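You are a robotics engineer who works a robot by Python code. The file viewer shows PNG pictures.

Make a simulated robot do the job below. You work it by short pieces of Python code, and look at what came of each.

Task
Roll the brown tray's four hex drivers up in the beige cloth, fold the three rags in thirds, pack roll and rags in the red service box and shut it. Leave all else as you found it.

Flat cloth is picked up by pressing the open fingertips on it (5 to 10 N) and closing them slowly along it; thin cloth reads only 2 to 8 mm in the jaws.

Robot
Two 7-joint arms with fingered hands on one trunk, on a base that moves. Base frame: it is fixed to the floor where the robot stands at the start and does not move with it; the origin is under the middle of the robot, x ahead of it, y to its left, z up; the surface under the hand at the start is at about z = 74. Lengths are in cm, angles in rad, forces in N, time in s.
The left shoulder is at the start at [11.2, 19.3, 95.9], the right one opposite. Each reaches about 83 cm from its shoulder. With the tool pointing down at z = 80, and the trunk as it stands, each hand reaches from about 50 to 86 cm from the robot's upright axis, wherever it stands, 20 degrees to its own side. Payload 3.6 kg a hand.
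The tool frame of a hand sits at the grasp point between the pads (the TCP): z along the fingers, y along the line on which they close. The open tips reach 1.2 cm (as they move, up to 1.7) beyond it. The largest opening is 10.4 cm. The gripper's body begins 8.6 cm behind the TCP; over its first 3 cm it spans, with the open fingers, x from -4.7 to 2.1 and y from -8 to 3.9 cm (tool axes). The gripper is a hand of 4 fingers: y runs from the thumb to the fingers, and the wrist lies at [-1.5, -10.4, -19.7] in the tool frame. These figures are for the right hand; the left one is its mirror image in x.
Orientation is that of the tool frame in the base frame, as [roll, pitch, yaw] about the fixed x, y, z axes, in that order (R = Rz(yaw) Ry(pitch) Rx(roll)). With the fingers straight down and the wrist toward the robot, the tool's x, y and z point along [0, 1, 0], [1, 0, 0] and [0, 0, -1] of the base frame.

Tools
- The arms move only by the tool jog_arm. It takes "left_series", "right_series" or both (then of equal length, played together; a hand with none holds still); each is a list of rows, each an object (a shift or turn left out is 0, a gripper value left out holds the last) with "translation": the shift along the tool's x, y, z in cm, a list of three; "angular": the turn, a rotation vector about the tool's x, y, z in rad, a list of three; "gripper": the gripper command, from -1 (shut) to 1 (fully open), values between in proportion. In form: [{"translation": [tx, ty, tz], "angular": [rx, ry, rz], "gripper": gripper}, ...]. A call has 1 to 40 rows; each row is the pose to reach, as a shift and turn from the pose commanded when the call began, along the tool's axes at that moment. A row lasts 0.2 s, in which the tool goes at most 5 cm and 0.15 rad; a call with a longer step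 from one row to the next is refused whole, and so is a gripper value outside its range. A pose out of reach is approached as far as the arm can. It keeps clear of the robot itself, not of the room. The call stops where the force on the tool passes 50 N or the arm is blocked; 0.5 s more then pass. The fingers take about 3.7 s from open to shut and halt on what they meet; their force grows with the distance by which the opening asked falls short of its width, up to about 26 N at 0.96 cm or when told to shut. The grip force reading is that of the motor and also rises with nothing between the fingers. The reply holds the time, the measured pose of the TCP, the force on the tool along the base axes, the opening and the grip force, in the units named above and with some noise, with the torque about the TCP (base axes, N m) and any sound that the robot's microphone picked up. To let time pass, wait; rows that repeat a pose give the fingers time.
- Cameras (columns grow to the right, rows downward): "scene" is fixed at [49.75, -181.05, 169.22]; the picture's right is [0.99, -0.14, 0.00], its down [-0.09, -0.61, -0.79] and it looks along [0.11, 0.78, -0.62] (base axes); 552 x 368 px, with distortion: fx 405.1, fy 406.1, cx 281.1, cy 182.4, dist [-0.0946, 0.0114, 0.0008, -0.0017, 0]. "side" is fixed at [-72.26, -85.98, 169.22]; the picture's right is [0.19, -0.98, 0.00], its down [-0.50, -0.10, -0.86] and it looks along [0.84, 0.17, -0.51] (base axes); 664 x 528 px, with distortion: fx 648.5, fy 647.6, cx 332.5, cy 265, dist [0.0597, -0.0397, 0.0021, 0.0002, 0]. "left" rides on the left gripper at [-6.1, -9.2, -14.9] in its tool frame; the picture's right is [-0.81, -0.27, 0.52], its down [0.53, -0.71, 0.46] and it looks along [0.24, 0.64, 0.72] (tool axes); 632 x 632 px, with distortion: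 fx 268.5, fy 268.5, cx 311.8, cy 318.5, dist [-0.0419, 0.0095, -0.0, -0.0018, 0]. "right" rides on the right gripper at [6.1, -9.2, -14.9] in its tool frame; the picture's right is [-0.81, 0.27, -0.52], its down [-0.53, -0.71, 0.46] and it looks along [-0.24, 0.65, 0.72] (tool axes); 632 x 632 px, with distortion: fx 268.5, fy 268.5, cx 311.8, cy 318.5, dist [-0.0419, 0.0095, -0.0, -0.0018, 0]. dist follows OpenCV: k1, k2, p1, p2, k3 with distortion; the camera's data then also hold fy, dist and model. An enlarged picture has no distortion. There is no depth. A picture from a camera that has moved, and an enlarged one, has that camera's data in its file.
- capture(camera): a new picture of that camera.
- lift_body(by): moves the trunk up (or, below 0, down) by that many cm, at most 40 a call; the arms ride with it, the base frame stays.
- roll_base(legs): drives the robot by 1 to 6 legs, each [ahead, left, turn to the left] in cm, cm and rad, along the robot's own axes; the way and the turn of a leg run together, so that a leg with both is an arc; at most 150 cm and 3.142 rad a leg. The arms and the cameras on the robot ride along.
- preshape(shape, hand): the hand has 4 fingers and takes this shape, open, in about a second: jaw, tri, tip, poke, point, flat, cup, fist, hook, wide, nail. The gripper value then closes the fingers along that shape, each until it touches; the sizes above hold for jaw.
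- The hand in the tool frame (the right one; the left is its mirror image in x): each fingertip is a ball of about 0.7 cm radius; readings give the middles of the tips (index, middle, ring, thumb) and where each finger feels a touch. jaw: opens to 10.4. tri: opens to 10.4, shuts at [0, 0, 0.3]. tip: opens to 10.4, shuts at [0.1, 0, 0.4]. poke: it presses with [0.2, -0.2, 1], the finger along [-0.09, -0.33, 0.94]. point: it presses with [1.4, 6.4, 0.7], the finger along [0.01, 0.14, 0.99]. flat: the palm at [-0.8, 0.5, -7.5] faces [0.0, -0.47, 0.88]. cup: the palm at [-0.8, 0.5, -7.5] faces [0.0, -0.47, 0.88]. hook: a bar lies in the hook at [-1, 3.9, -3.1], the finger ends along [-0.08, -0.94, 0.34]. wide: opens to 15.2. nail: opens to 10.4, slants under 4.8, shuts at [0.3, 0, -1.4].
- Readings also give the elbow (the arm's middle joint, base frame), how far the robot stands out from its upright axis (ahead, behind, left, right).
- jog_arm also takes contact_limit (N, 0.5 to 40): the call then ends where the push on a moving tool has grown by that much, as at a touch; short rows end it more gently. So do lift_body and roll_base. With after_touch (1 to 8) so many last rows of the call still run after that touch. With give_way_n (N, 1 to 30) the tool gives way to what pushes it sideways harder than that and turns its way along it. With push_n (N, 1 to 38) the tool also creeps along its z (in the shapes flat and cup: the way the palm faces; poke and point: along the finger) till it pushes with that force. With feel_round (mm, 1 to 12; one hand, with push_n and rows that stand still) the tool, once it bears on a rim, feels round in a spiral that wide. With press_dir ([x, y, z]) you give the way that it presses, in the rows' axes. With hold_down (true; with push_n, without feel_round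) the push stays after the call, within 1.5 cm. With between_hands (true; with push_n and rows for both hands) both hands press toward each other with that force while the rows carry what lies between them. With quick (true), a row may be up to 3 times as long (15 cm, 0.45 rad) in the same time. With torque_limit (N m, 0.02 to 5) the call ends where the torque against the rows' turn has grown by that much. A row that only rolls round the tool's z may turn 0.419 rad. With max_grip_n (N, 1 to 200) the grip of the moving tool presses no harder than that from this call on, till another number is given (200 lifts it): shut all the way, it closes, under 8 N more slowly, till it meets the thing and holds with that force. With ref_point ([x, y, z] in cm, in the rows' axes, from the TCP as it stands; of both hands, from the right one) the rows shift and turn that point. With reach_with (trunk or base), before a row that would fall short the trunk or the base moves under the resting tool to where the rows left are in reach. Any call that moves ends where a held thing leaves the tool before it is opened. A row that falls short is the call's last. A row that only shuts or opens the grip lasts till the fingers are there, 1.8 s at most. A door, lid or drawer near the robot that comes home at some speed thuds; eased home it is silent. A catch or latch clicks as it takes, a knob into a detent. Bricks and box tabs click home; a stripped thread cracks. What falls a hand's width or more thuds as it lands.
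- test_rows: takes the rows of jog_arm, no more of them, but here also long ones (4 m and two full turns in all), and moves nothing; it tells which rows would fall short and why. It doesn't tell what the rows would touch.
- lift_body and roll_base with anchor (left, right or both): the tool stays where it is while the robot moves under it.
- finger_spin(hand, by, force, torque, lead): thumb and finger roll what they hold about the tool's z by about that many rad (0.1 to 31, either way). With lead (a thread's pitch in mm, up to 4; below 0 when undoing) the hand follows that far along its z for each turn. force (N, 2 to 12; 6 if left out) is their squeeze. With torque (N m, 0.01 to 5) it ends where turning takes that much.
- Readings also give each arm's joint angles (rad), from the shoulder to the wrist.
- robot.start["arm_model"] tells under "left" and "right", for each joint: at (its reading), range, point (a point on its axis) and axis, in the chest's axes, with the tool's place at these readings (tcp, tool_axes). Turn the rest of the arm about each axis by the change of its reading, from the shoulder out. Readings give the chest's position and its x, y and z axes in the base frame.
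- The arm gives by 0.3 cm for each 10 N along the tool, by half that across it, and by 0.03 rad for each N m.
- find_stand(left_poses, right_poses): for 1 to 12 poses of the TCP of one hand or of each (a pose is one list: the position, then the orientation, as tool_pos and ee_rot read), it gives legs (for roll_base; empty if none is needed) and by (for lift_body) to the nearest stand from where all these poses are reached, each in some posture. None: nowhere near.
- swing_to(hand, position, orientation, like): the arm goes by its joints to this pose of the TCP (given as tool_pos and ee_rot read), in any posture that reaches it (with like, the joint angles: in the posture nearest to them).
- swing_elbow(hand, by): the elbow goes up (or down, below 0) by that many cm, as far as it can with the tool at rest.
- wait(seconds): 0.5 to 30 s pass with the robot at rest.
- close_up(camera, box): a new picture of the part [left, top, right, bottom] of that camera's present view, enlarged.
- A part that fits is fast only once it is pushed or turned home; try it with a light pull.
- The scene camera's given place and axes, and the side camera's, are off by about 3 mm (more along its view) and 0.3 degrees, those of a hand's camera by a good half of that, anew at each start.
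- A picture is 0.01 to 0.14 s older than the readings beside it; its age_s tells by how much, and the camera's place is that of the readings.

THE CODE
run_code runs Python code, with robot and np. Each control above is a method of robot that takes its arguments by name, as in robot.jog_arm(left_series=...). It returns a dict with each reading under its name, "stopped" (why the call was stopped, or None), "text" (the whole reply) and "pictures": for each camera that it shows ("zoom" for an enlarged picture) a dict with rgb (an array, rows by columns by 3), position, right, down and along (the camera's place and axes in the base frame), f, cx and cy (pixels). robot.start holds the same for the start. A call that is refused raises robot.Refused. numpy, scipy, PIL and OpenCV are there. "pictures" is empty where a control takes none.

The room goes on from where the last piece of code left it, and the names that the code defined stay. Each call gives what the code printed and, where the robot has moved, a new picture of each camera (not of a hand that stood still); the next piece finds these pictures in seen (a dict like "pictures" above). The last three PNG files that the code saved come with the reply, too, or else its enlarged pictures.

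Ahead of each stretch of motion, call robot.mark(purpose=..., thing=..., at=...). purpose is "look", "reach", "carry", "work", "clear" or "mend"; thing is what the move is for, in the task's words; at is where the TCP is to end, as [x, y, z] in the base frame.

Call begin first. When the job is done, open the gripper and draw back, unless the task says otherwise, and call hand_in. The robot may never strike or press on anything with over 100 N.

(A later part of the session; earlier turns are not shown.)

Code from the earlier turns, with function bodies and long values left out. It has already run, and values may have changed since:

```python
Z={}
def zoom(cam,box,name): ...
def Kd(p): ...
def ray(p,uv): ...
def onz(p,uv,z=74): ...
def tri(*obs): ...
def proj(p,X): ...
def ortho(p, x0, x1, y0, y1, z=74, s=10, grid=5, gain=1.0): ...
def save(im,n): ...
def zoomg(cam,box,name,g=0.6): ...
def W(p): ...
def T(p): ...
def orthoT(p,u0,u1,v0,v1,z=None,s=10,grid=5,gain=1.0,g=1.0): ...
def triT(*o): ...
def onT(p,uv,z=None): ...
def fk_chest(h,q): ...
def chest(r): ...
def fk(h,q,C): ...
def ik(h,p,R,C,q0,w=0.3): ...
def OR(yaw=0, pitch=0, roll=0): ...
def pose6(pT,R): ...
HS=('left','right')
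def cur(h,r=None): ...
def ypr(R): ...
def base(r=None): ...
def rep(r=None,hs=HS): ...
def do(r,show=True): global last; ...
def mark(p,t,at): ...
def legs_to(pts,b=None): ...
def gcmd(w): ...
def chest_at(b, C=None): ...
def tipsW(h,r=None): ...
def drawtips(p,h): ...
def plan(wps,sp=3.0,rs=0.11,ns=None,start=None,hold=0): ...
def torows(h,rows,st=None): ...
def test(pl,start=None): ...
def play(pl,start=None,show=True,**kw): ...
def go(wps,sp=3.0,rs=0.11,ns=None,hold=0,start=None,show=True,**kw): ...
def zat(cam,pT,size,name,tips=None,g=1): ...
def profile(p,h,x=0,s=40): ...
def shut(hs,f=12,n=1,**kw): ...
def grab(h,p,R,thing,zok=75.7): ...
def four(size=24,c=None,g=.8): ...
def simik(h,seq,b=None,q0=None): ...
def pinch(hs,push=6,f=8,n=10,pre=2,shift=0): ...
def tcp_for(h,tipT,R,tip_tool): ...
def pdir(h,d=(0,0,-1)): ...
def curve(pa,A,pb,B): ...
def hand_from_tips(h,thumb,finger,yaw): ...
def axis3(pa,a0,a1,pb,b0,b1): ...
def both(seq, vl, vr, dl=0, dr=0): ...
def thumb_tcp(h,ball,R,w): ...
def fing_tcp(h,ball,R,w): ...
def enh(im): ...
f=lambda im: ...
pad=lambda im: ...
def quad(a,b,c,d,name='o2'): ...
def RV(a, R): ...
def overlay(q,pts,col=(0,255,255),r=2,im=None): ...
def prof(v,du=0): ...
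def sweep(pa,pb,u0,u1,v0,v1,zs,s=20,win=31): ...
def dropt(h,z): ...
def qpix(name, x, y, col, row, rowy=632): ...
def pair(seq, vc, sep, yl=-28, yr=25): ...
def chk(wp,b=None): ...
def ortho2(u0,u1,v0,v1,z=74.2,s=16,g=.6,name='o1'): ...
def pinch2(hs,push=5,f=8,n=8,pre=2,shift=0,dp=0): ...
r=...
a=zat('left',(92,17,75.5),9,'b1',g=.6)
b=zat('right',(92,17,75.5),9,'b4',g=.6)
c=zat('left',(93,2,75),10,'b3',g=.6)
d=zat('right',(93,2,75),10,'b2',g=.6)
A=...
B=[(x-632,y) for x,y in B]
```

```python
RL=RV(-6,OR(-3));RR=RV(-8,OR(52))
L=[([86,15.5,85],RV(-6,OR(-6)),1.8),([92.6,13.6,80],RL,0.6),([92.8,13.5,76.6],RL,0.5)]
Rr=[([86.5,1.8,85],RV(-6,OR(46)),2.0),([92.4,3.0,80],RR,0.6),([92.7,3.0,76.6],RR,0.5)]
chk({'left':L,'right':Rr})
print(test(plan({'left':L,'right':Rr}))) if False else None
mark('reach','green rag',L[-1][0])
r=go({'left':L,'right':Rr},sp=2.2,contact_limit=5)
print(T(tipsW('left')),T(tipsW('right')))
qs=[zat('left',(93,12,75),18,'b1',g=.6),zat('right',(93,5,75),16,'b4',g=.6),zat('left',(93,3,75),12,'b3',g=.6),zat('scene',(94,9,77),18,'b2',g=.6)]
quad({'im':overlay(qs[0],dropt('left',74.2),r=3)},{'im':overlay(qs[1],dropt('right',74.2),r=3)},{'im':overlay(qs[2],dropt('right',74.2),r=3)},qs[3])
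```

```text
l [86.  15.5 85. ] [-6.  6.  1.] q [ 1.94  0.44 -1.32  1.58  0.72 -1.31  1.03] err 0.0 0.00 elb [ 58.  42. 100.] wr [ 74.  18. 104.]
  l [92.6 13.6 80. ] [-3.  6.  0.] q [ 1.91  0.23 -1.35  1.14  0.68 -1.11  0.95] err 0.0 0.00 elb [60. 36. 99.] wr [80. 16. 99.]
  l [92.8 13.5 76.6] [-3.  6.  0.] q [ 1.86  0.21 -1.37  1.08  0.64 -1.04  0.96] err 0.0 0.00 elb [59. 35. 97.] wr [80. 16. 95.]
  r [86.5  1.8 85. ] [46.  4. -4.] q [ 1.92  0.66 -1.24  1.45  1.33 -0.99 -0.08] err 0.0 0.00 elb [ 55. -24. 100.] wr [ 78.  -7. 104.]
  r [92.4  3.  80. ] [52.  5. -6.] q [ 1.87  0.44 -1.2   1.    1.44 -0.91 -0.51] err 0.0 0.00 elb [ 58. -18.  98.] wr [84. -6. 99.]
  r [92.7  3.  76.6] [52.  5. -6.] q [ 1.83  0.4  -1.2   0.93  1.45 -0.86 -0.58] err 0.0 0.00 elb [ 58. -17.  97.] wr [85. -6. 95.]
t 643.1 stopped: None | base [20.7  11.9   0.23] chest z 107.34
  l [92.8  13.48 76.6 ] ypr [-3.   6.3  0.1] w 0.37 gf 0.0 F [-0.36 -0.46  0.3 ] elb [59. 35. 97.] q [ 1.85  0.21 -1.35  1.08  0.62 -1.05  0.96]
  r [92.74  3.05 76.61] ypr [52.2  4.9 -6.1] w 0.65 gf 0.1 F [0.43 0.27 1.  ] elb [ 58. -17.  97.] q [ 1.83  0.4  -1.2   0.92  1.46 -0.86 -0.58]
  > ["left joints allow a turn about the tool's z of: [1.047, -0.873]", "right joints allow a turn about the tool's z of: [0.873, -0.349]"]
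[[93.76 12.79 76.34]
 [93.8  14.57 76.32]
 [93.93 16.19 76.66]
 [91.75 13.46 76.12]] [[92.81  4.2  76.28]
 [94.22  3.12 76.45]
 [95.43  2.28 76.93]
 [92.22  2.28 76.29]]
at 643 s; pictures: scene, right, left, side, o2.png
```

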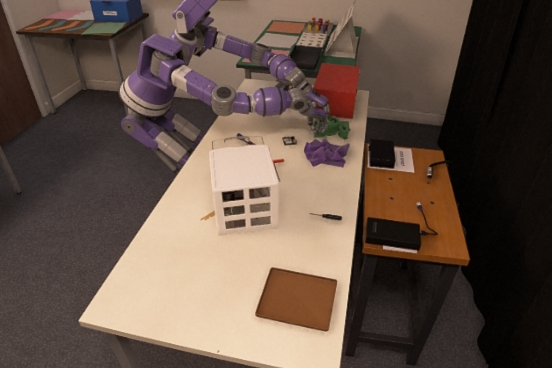

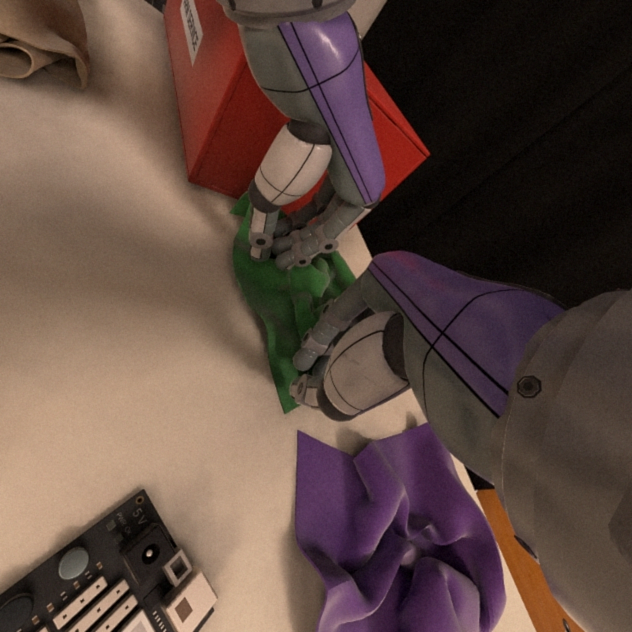

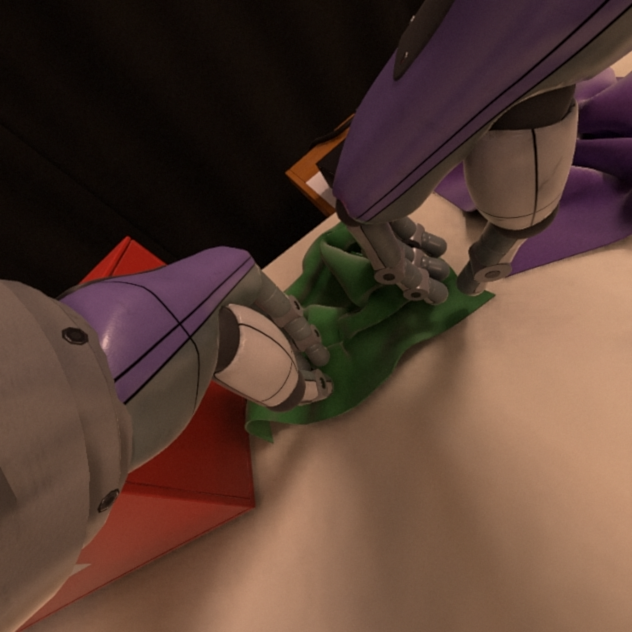

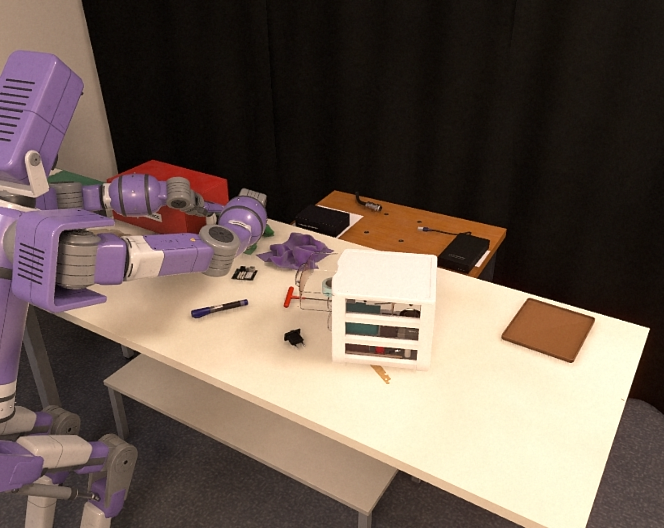

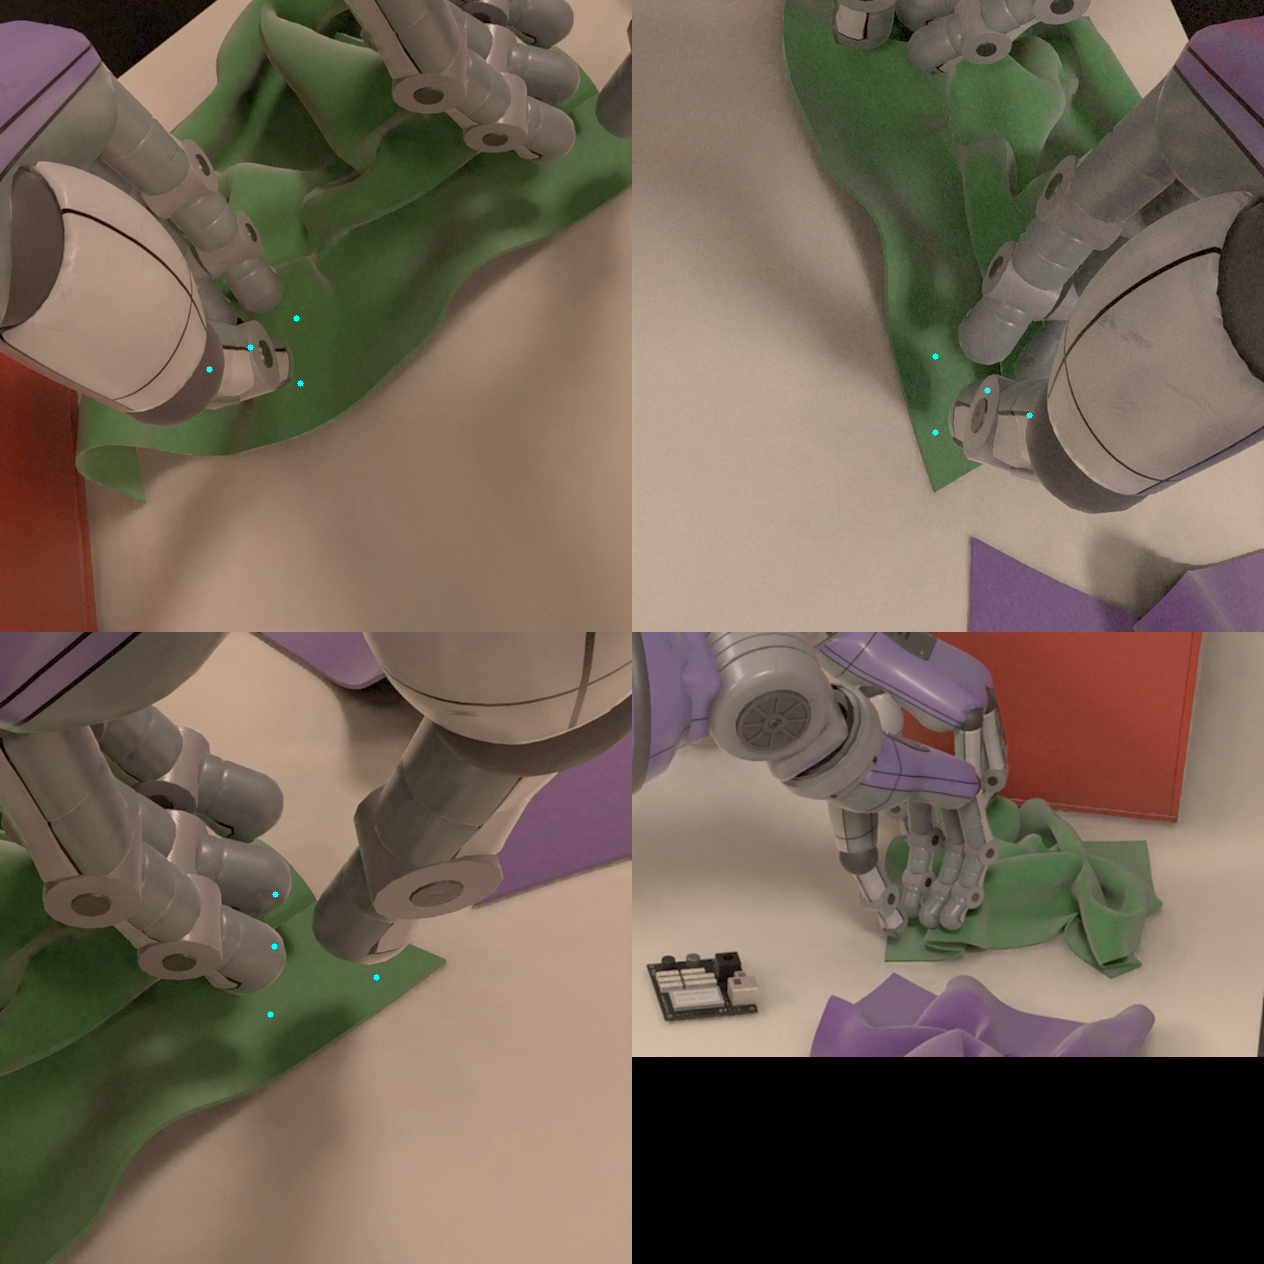

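```python
RR=RV(-15,OR(54))
mark('work','green rag',[78.8,13.2,75.2])
r=go({'left':[([92.6,13.5,75.35],RL,0.5)],'right':[([92.7,3.0,75.4],RR,0.5)]},ns=[3],contact_limit=4)
r=go({'left':[([92.6,13.5,75.3],RL,0.5),([78.8,13.2,75.3],RL,0.5)],'right':[([92.7,3.0,75.35],RR,0.5),([79.0,3.0,75.35],RR,0.5)]},ns=[2,12],push_n=2.5)
quad(zat('left',(81,15,75),20,'b1',g=.6),zat('right',(81,6,75),20,'b4',g=.6),zat('right',(80,18,75),12,'b3',g=.6),zat('scene',(84,9,77),22,'b2',g=.6))
ortho2(72,100,-6,26,z=74.2,s=19)
```

```text
t 644.3 stopped: None | base [20.7  11.9   0.23] chest z 107.34
  l [92.62 13.58 75.41] ypr [-3.   5.7  0.5] w 0.36 gf 0.1 F [-0.3  -0.64  0.4 ] elb [59. 35. 96.] q [ 1.83  0.2  -1.35  1.06  0.61 -1.04  0.95]
  r [92.66  2.98 75.46] ypr [ 55.1   8.7 -12.5] w 0.7 gf 0.1 F [0.72 0.37 1.3 ] elb [ 57. -19.  96.] q [ 1.77  0.47 -1.21  1.06  1.38 -0.73 -0.58]
  > ["left joints allow a turn about the tool's z of: [1.047, -0.873]", "right joints allow a turn about the tool's z of: [1.047, -0.524]"]
t 647.6 stopped: None | base [20.7  11.9   0.23] chest z 107.35
  l [78.85 13.14 75.34] ypr [-2.9  6.5  0.2] w 0.47 gf 0.1 F [ 1.1  -0.66  7.9 ] elb [56. 42. 93.] q [ 1.67  0.44 -1.35  1.78  0.41 -1.4   1.26]
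  r [79.39  3.07 75.32] ypr [ 55.1   9.3 -13. ] w 0.68 gf 0.0 F [ 4.19  0.49 13.3 ] elb [ 50. -28.  94.] q [ 1.58  0.8  -1.21  1.8   0.94 -0.77 -0.01]
  > ['left_touch: [-, -, -, [-0.37, -1.3, 1.18]]', 'right_touch: [-, -, -, [0.17, -1.05, 1.06]]', "left joints allow a turn about the tool's z of: [2.618, -2.269]", "right joints allow a turn about the tool's z of: [0.873, -2.967]"]
at 648 s; pictures: scene, right, left, side, o2.png, o1.png
```

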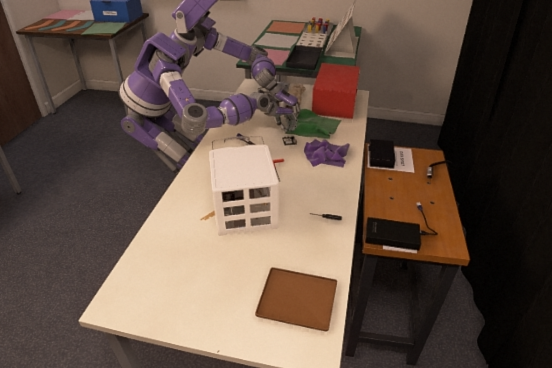

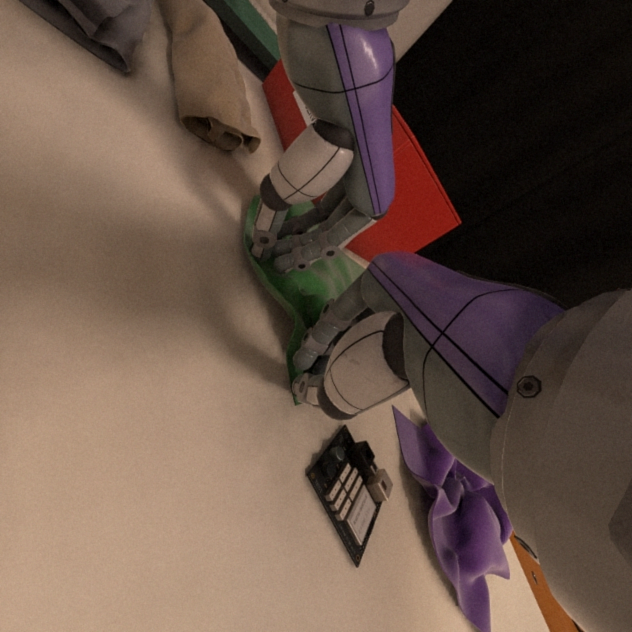

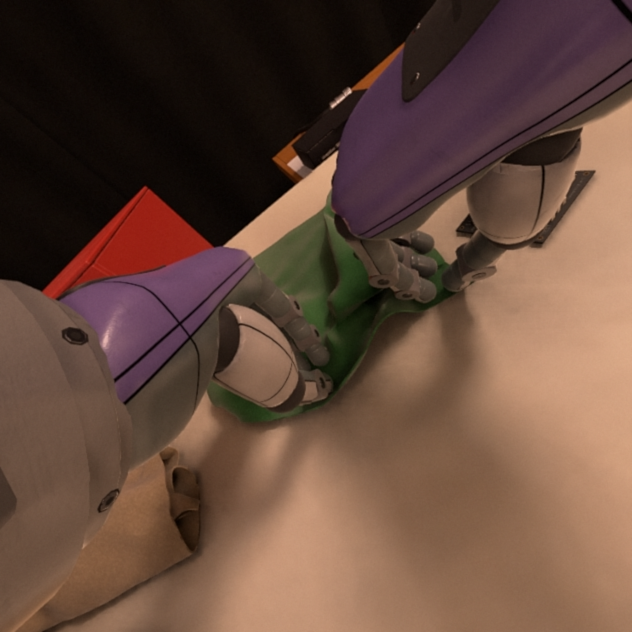

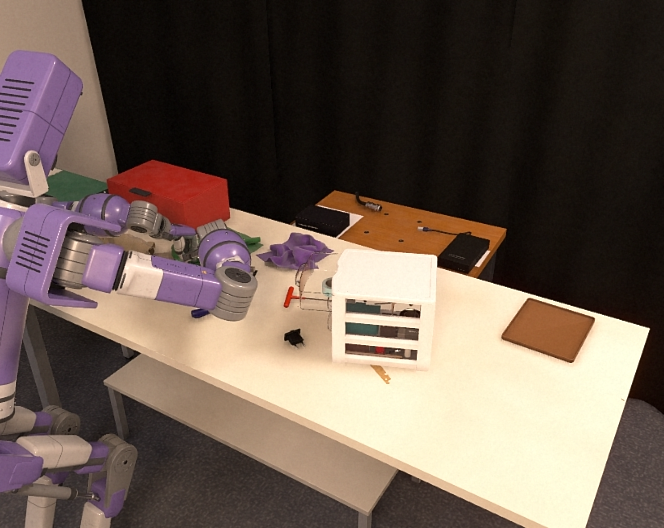

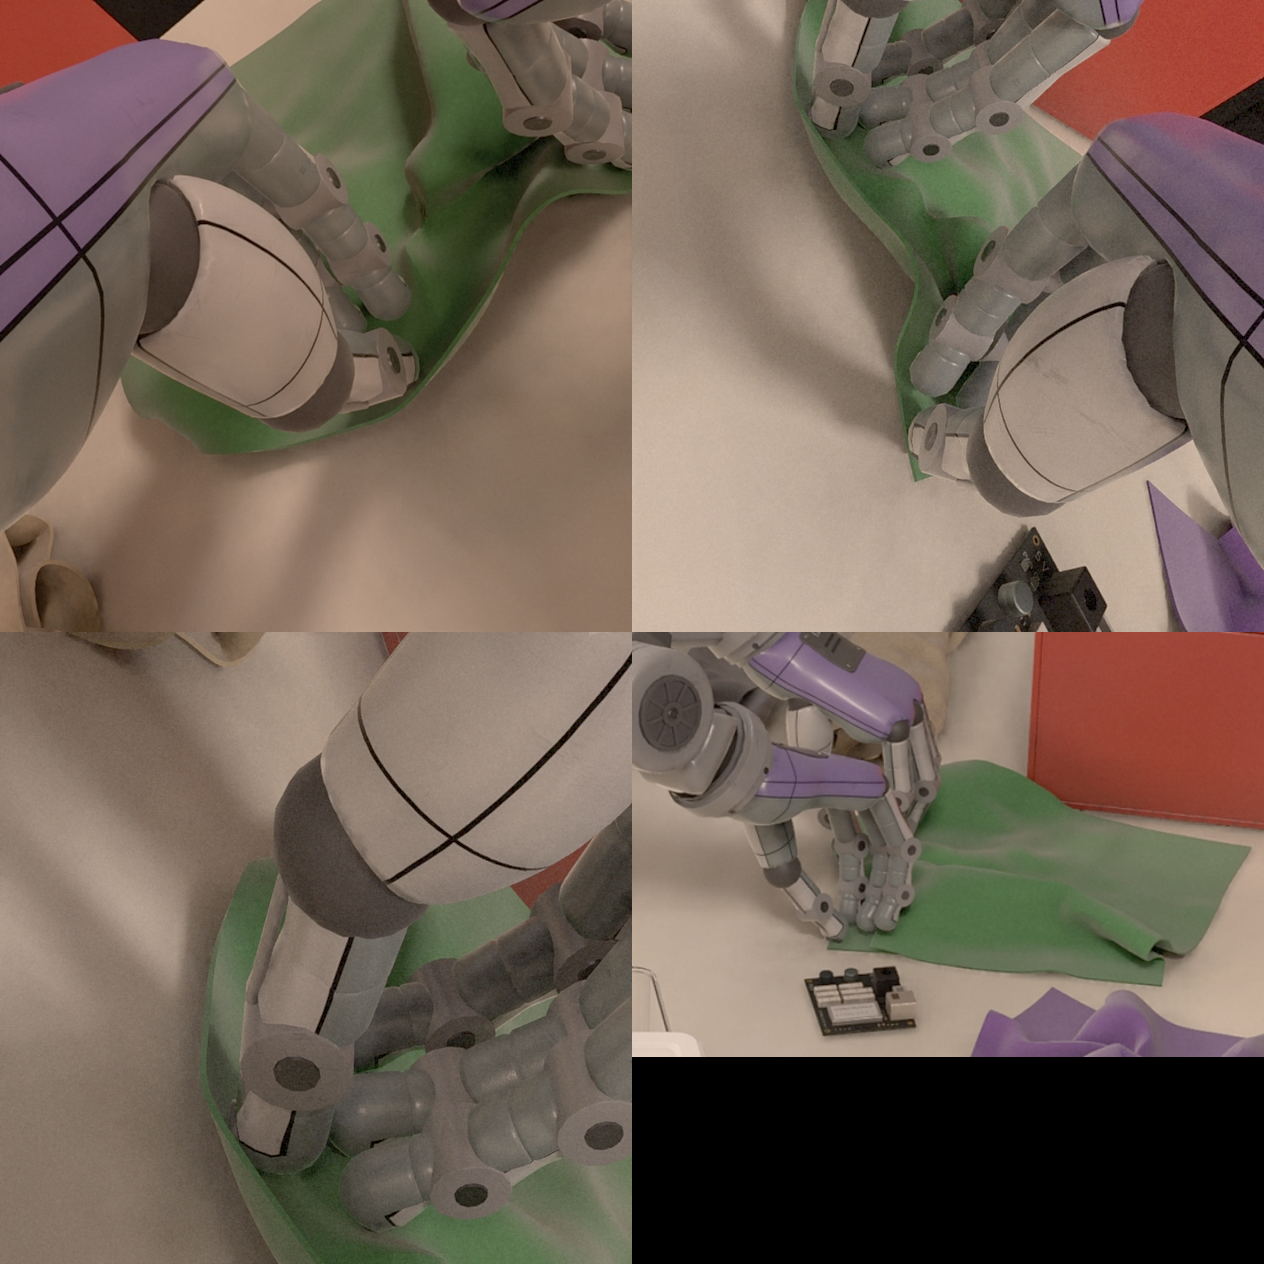

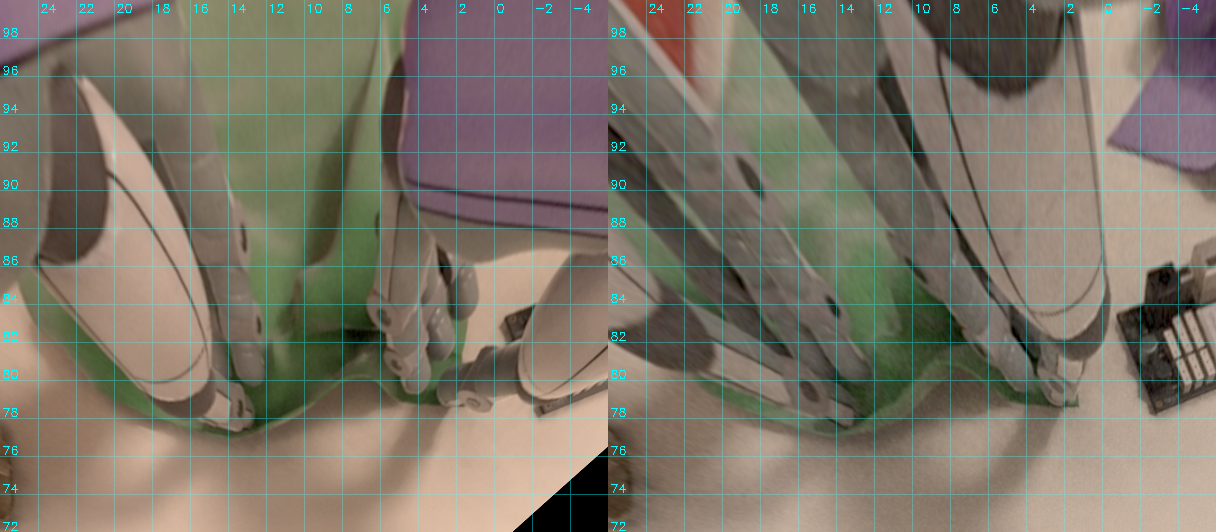

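```python
mark('reach','green rag',[79,19,81])
L=[([78.4,13.6,78.5],RV(-6,OR(-8)),1.5),([77.5,18,81.5],OR(-35),3.8)]
Rr=[([79.0,3.2,78],RV(-12,OR(54)),1.6),([78.5,3.6,80],OR(54),3.8)]
r=go({'left':L,'right':Rr},ns=[3,5])
quad(zat('left',(82,19,75),16,'b1',g=.6),zat('right',(81,4,75),14,'b4',g=.6),zat('right',(82,20,75),14,'b3',g=.6),zat('scene',(86,11,76),20,'b2',g=.6))
ortho2(72,100,-6,28,z=74.2,s=18)
```

```text
t 649.7 stopped: None | base [20.7  11.9   0.23] chest z 107.37
  l [77.47 17.97 81.18] ypr [-35.1  -0.3   0.1] w 3.64 gf 0.1 F [ 0.18 -0.78 -0.3 ] elb [54. 49. 98.] q [ 1.81  0.69 -1.27  1.83  1.01 -1.13  0.52]
  r [78.36  3.48 79.22] ypr [54.2 -0.4  0.7] w 3.73 gf 0.1 F [ 0.21 -0.56  0.3 ] elb [ 53. -26.  97.] q [ 1.74  0.72 -1.18  1.66  1.33 -1.05 -0.1 ]
  > ["left joints allow a turn about the tool's z of: [2.269, -2.967]", "right joints allow a turn about the tool's z of: [3.491, -1.745]"]
at 650 s; pictures: scene, right, left, side, o2.png, o1.png
```

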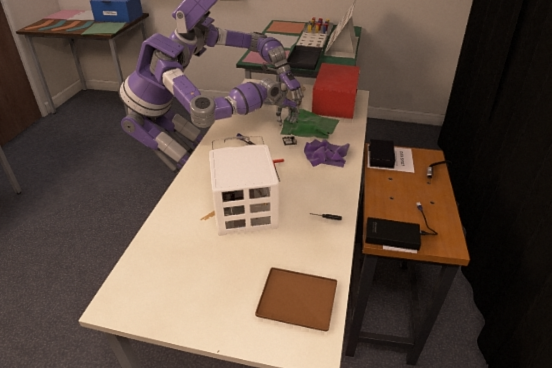

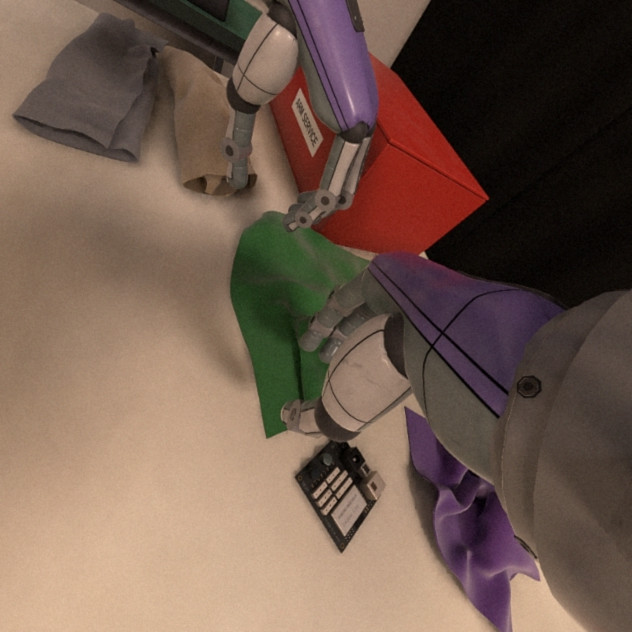

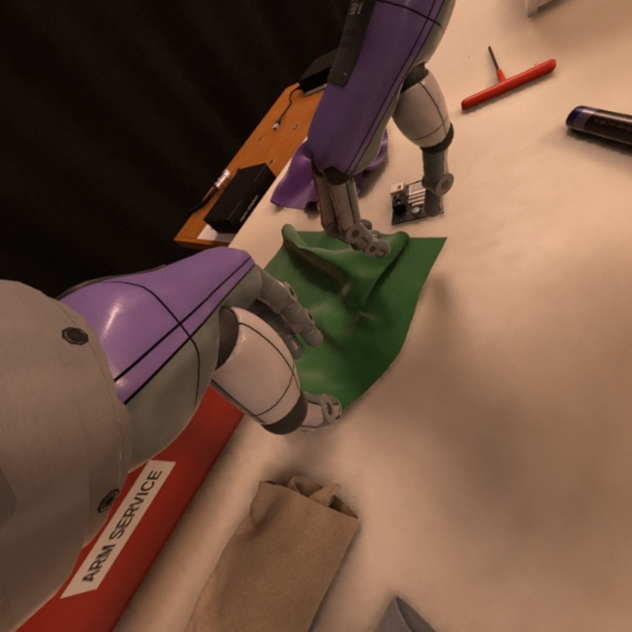

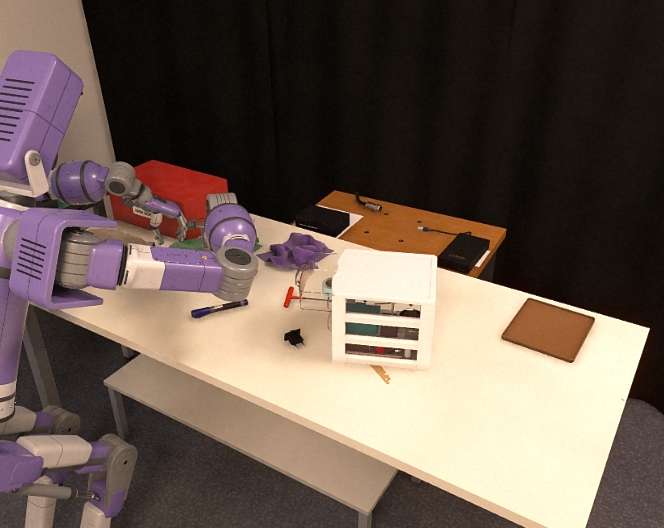

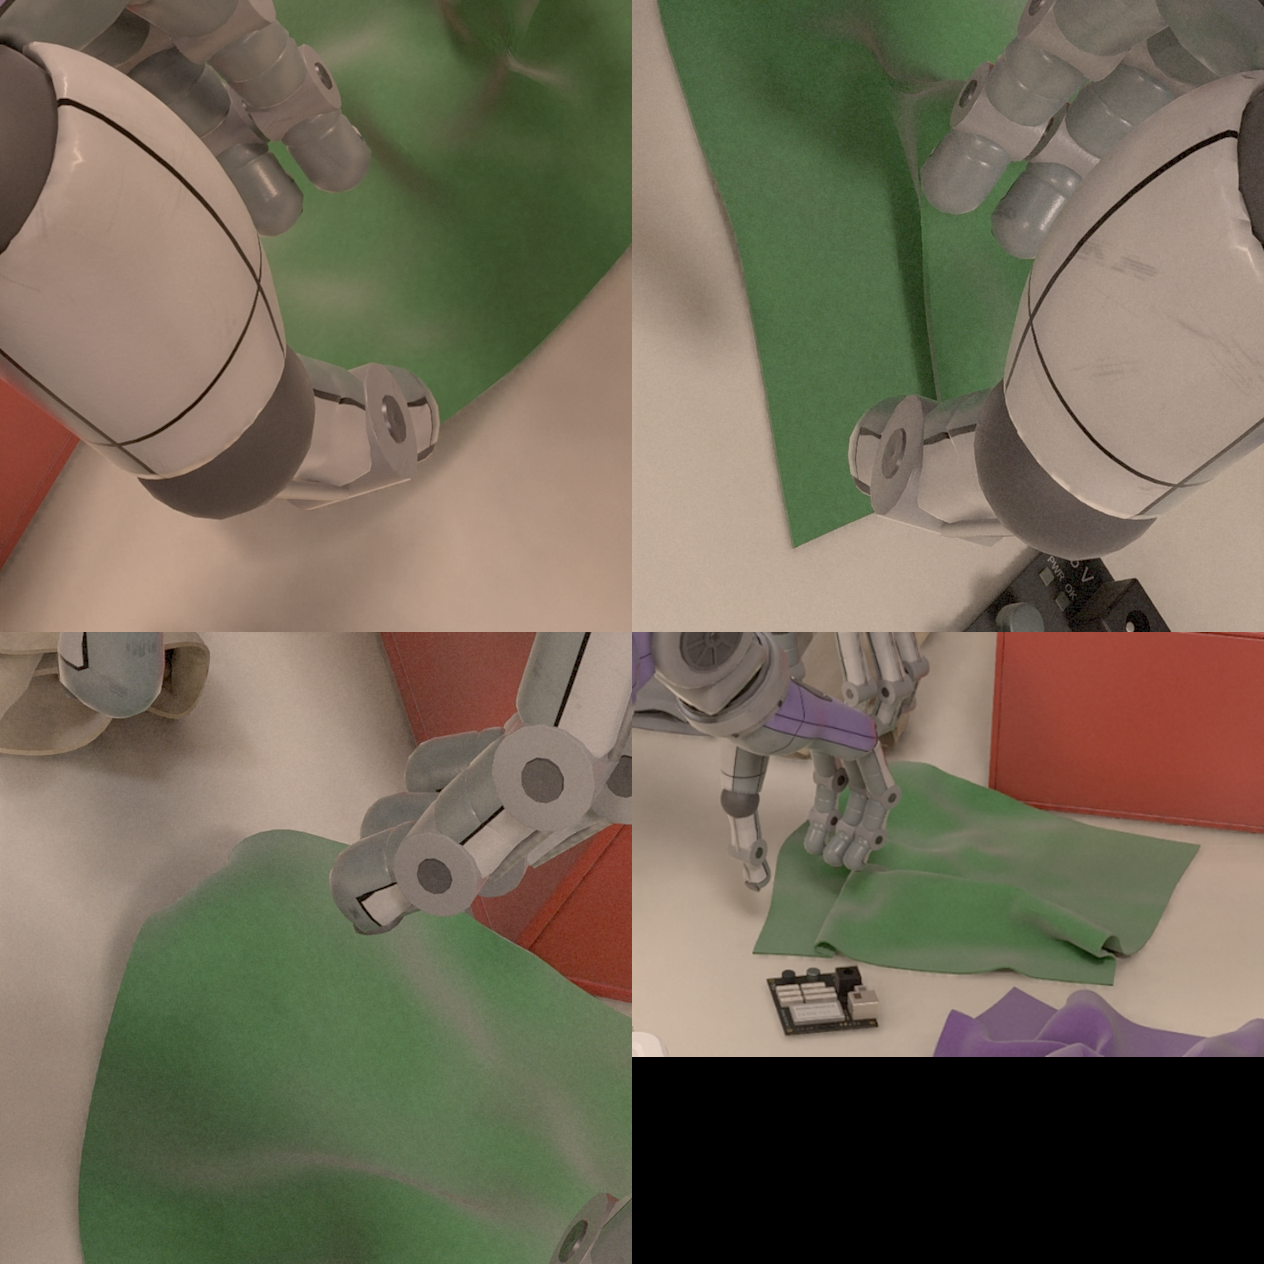

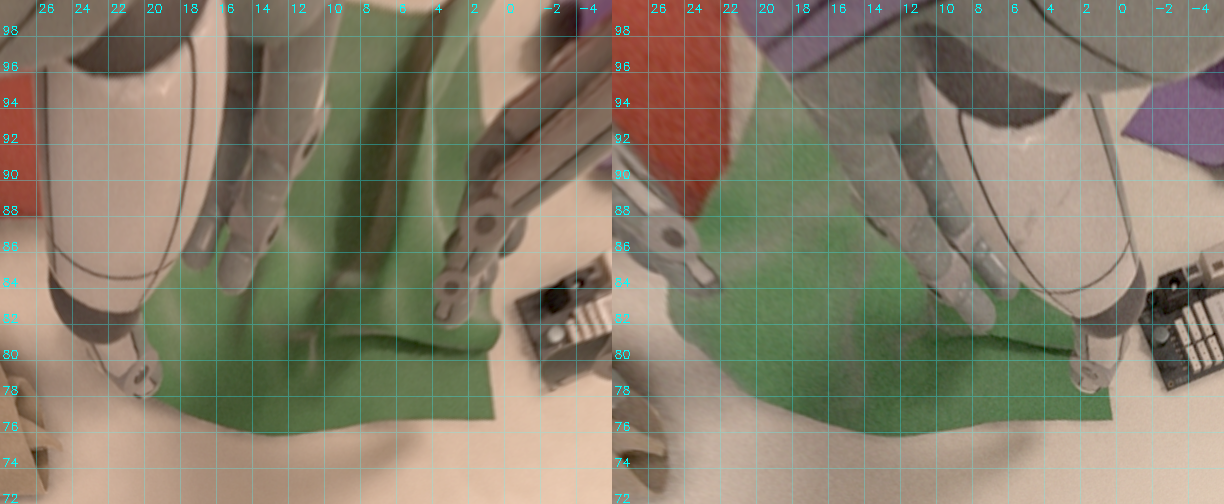

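```python
RL=OR(-35,2);RR=RV(-10,OR(45,4))
pR=thumb_tcp('right',[77.8,1.4,74.95],RR,1.0);print(pR)
mark('mend','green rag',[76.3,11.3,75.3])
r=go({'left':[([80.2,16.5,78],RL,0.8),([80.4,16.3,75.35],RL,0.6)],'right':[(pR+[0,0,2.3],RR,1.2),(pR,RR,1.0)]},ns=[6,3],contact_limit=4)
r=go({'left':[([80.4,16.3,75.35],RL,0.6),([76.3,11.0,75.4],RL,0.6)],'right':[(pR,RR,1.0),(pR+[-6,.3,.08],RR,1.0)]},ns=[2,7],push_n=2.0)
mark('reach','green rag',[76,17,81])
r=go({'left':[([76,11.3,78.5],RL,1.8),([74,15.5,81.5],OR(-25),3.8)],'right':[(pR+[-6,.3,3],RR,2),([73.3,2.6,80],OR(22),3.8)]},ns=[3,5])
quad(zat('left',(79,17,75),16,'b1',g=.6),zat('right',(75,4,75),14,'b4',g=.6),zat('right',(79,18,75),14,'b3',g=.6),zat('scene',(82,11,76),20,'b2',g=.6))
ortho2(66,96,-6,28,z=74.2,s=18)
```

```text
[78.57  2.25 75.51]
t 653.5 stopped: stopped in row 9 (right hand): the force on the tool changed by as much as was asked; the commanded pose now lies on the row's line, as far along as the tool got | base [20.7  11.9   0.23] chest z 107.28
  l [80.35 16.32 75.29] ypr [-35.    1.8  -0.5] w 0.68 gf 0.1 F [-0.31 -0.33  0.5 ] elb [54. 47. 95.] q [ 1.73  0.6  -1.32  1.66  0.93 -0.97  0.48]
  r [78.54  2.29 75.56] ypr [46.  10.7 -7.2] w 0.91 gf 0.1 F [0.11 0.57 2.4 ] elb [ 49. -29.  94.] q [ 1.56  0.84 -1.19  1.85  0.88 -0.78  0.21]
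  > ["left joints allow a turn about the tool's z of: [1.571, -2.618]", "right joints allow a turn about the tool's z of: [1.745, -3.142]", "stopped in row 9 (right hand): the force on the tool changed by as much as was asked; the commanded pose now lies on the row's line, as far along as the tool got"]
t 655.8 stopped: None | base [20.7  11.9   0.23] chest z 107.29
  l [76.35 11.03 75.29] ypr [-35.1   1.8   0.3] w 0.65 gf 0.0 F [ 0.35 -0.08  3.3 ] elb [55. 44. 94.] q [ 1.7   0.52 -1.33  1.78  0.76 -1.09  0.67]
  r [72.75  2.62 75.47] ypr [45.5 11.5 -7.3] w 1.04 gf 0.1 F [1.86 0.16 6.5 ] elb [ 46. -31.  93.] q [ 1.44  0.93 -1.15  2.09  0.71 -0.83  0.38]
  > ['right_touch: [-, -, -, [0.33, -1.44, 1.14]]', "left joints allow a turn about the tool's z of: [2.094, -2.793]", "right joints allow a turn about the tool's z of: [1.396, -3.316]"]
t 657.9 stopped: None | base [20.7  11.9   0.23] chest z 107.21
  l [74.04 15.48 81.34] ypr [-25.    0.3  -0.4] w 3.62 gf 0.1 F [-0.23 -0.83  0.1 ] elb [54. 48. 96.] q [ 1.77  0.64 -1.26  2.    0.82 -1.32  0.86]
  r [73.28  2.61 79.7 ] ypr [21.8 -0.3  0. ] w 3.7 gf 0.0 F [-0.15 -0.16  0.6 ] elb [ 50. -27.  94.] q [ 1.58  0.78 -1.07  2.08  0.78 -1.34  0.77]
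  > ["left joints allow a turn about the tool's z of: [3.491, -2.269]", "right joints allow a turn about the tool's z of: [2.269, -3.491]"]
at 658 s; pictures: scene, right, left, side, o2.png, o1.png
```

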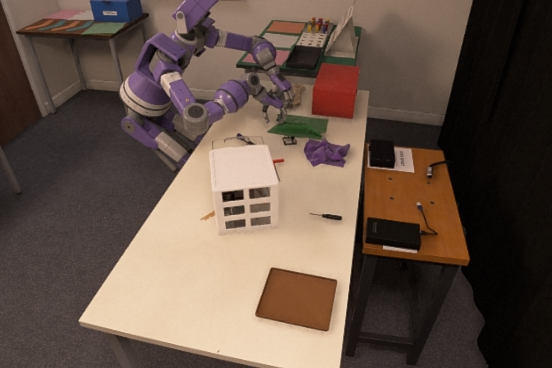

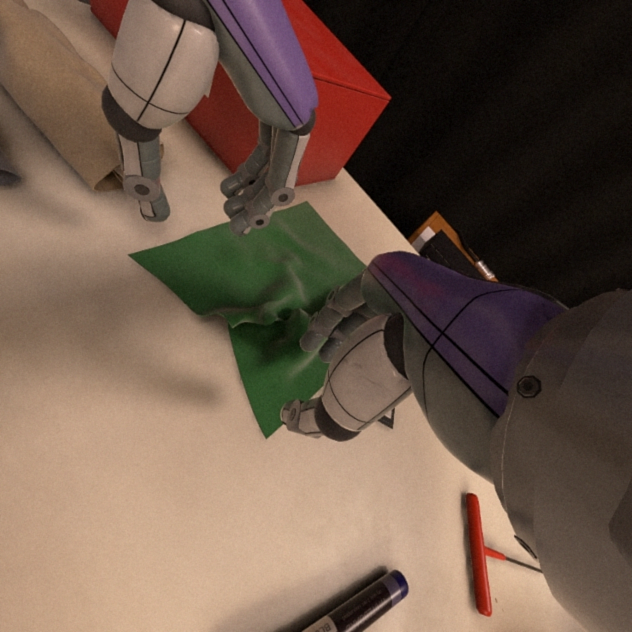

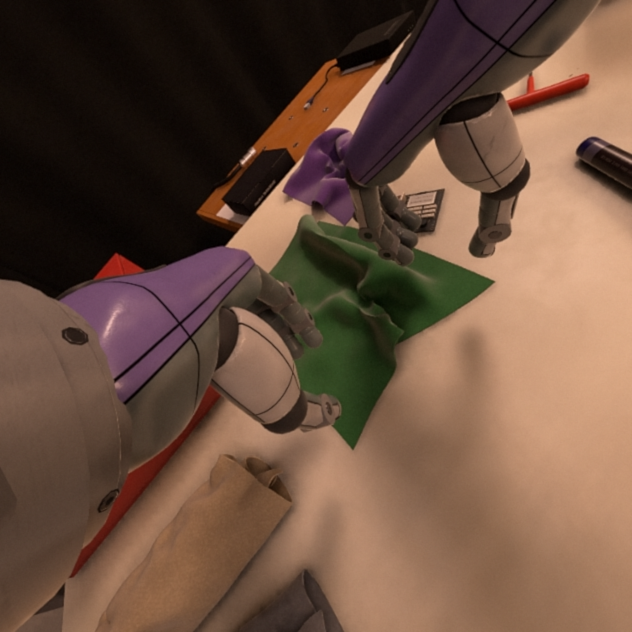

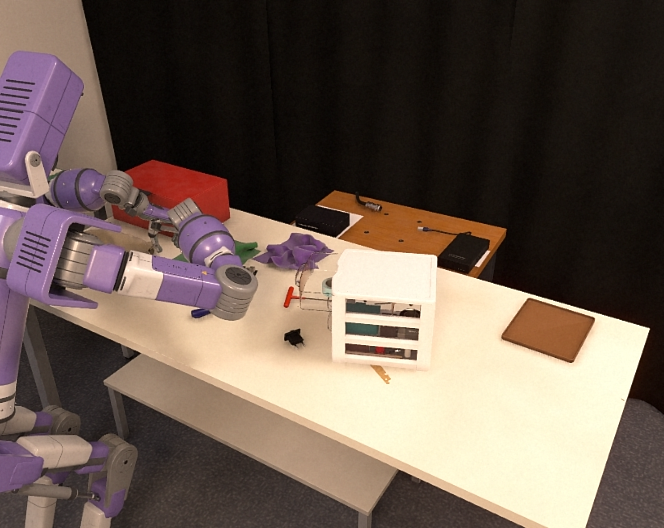

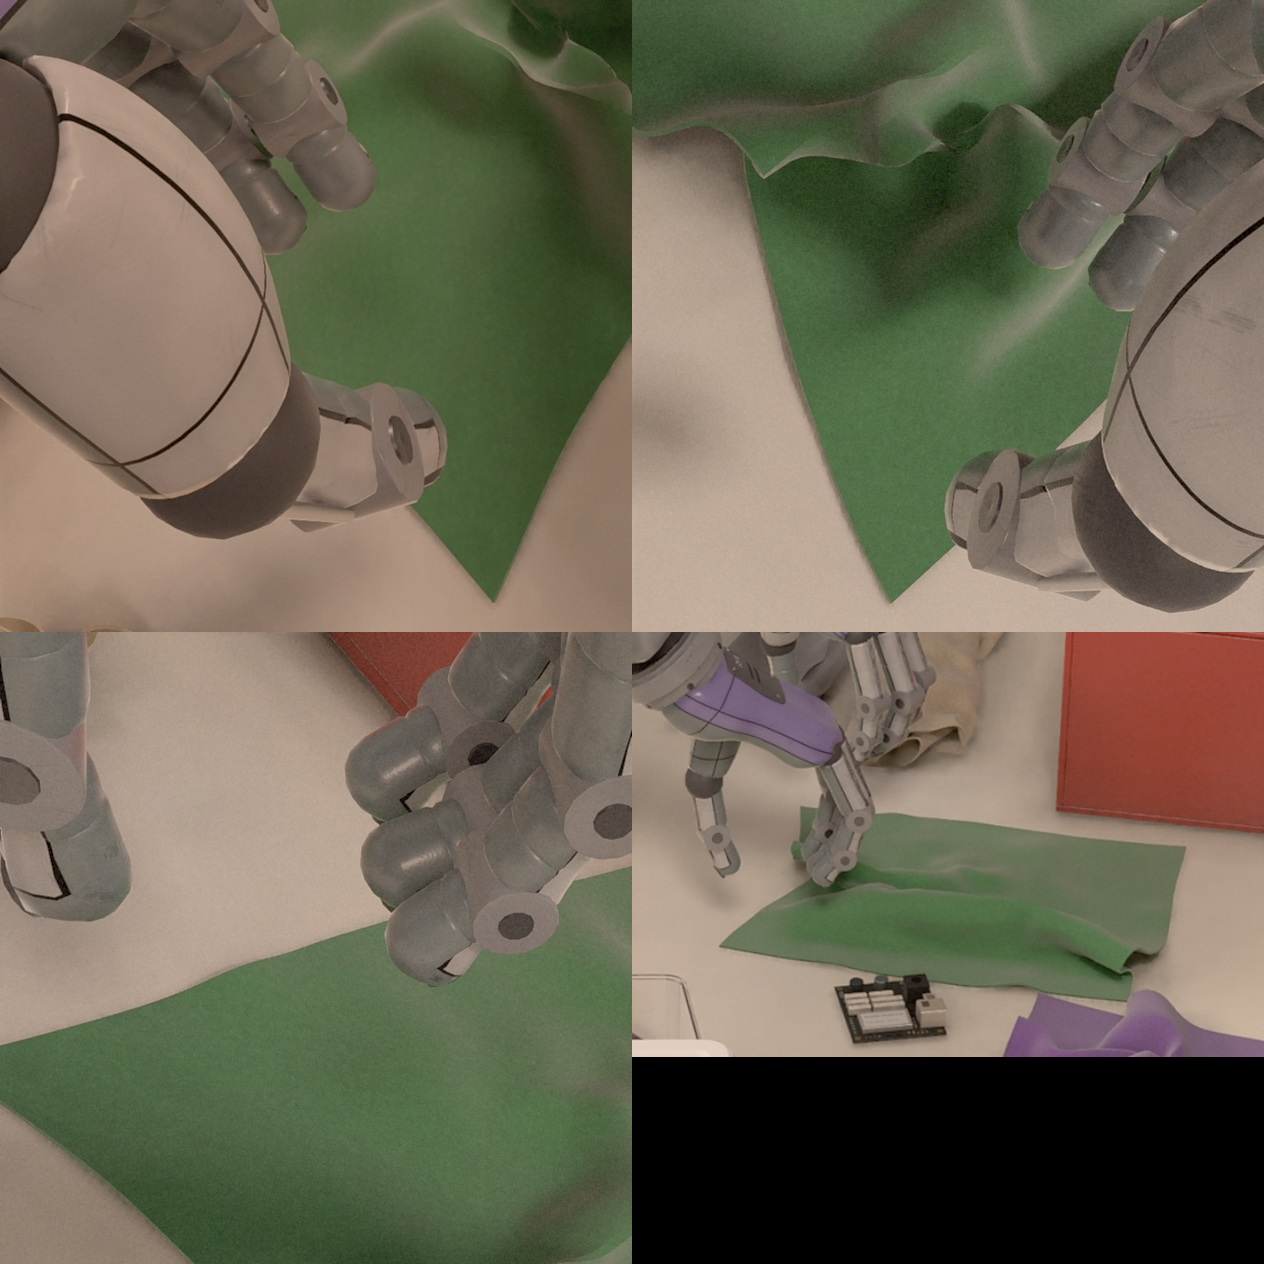

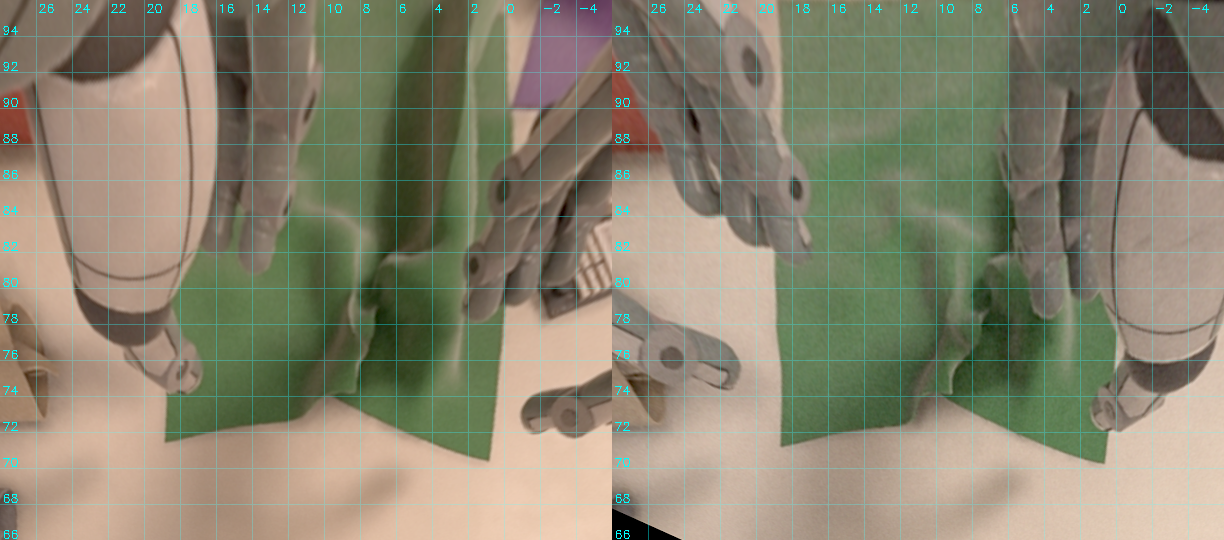

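```python
RL=OR(-21,1);RR=OR(16,1)
pL=thumb_tcp('left',[71.95,17.9,75.1],RL,3.7);pR=thumb_tcp('right',[71.15,1.4,75.1],RR,3.7);print(pL,pR)
mark('reach','green rag',pL)
r=go({'left':[(pL+[0,0,2.2],RL,3.7),(pL,RL,3.7)],'right':[(pR+[0,0,2],RR,3.7),(pR,RR,3.7)]},ns=[3,3],contact_limit=5)
r=pinch2(HS,push=6.5,n=9)
pl_,_=cur('left');pr_,_=cur('right')
mark('work','green rag',pl_+[0,0,4])
r=go({'left':[(pl_+[0,0,.5],RL,0),(pl_+[0,.7,4],RL,0)],'right':[(pr_+[0,0,.5],RR,0),(pr_+[0,0,4],RR,0)]},ns=[2,3],max_grip_n=12)
quad(zat('left',(74,15,78),16,'b1',g=.6),zat('right',(73,4,78),16,'b4',g=.6),zat('left',(73,3,78),14,'b3',g=.6),zat('right',(74,17,78),14,'b2',g=.6))
```

```text
[74.35 16.98 75.47] [73.62  2.11 75.47]
t 660.8 stopped: None | base [20.7  11.9   0.23] chest z 107.24
  l [74.29 17.04 75.44] ypr [-21.2   0.6   0.3] w 3.62 gf 0.1 F [-0.41 -0.9  -0.2 ] elb [53. 48. 94.] q [ 1.65  0.66 -1.3   1.97  0.66 -1.24  0.92]
  r [73.6   2.08 75.44] ypr [16.2  0.8  0.1] w 3.7 gf 0.1 F [ 0.13 -0.06  0.9 ] elb [ 49. -27.  92.] q [ 1.49  0.78 -1.12  2.05  0.62 -1.28  0.88]
  > ["left joints allow a turn about the tool's z of: [3.491, -2.269]", "right joints allow a turn about the tool's z of: [2.094, -3.665]"]
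t 664.1 stopped: None | base [20.7  11.9   0.23] chest z 107.25
  l [74.42 17.02 75.06] ypr [-21.    1.5   0.3] w 1.44 gf 7.5 F [ 1.2  -0.94  6.5 ] elb [52. 48. 93.] q [ 1.64  0.66 -1.3   1.96  0.63 -1.23  0.93]
  r [73.66  2.14 75.06] ypr [16.2  1.3  0.1] w 1.38 gf 7.7 F [1.17 0.01 6.7 ] elb [ 49. -27.  92.] q [ 1.48  0.78 -1.12  2.04  0.61 -1.27  0.88]
  > ['left_mean force: [0.04, -0.84, 5.16]', 'right_mean force: [0.45, -0.26, 5.17]', "left joints allow a turn about the tool's z of: [3.491, -2.269]", "right joints allow a turn about the tool's z of: [2.094, -3.665]"]
t 665.7 stopped: None | base [20.7  11.9   0.23] chest z 107.24
  l [74.37 17.72 78.63] ypr [-21.    0.4   0.1] w 0.77 gf 12.3 F [-0.35 -0.77 -0.3 ] elb [53. 49. 95.] q [ 1.7   0.68 -1.25  2.    0.73 -1.3   0.9 ]
  r [73.61  2.07 78.8 ] ypr [16.2  0.9 -0. ] w 0.58 gf 11.9 F [ 0.07 -0.19  0.4 ] elb [ 50. -27.  93.] q [ 1.54  0.78 -1.07  2.09  0.69 -1.36  0.87]
  > ["left joints allow a turn about the tool's z of: [3.491, -2.269]", "right joints allow a turn about the tool's z of: [2.094, -3.665]"]
at 666 s; pictures: scene, right, left, side, o2.png
```

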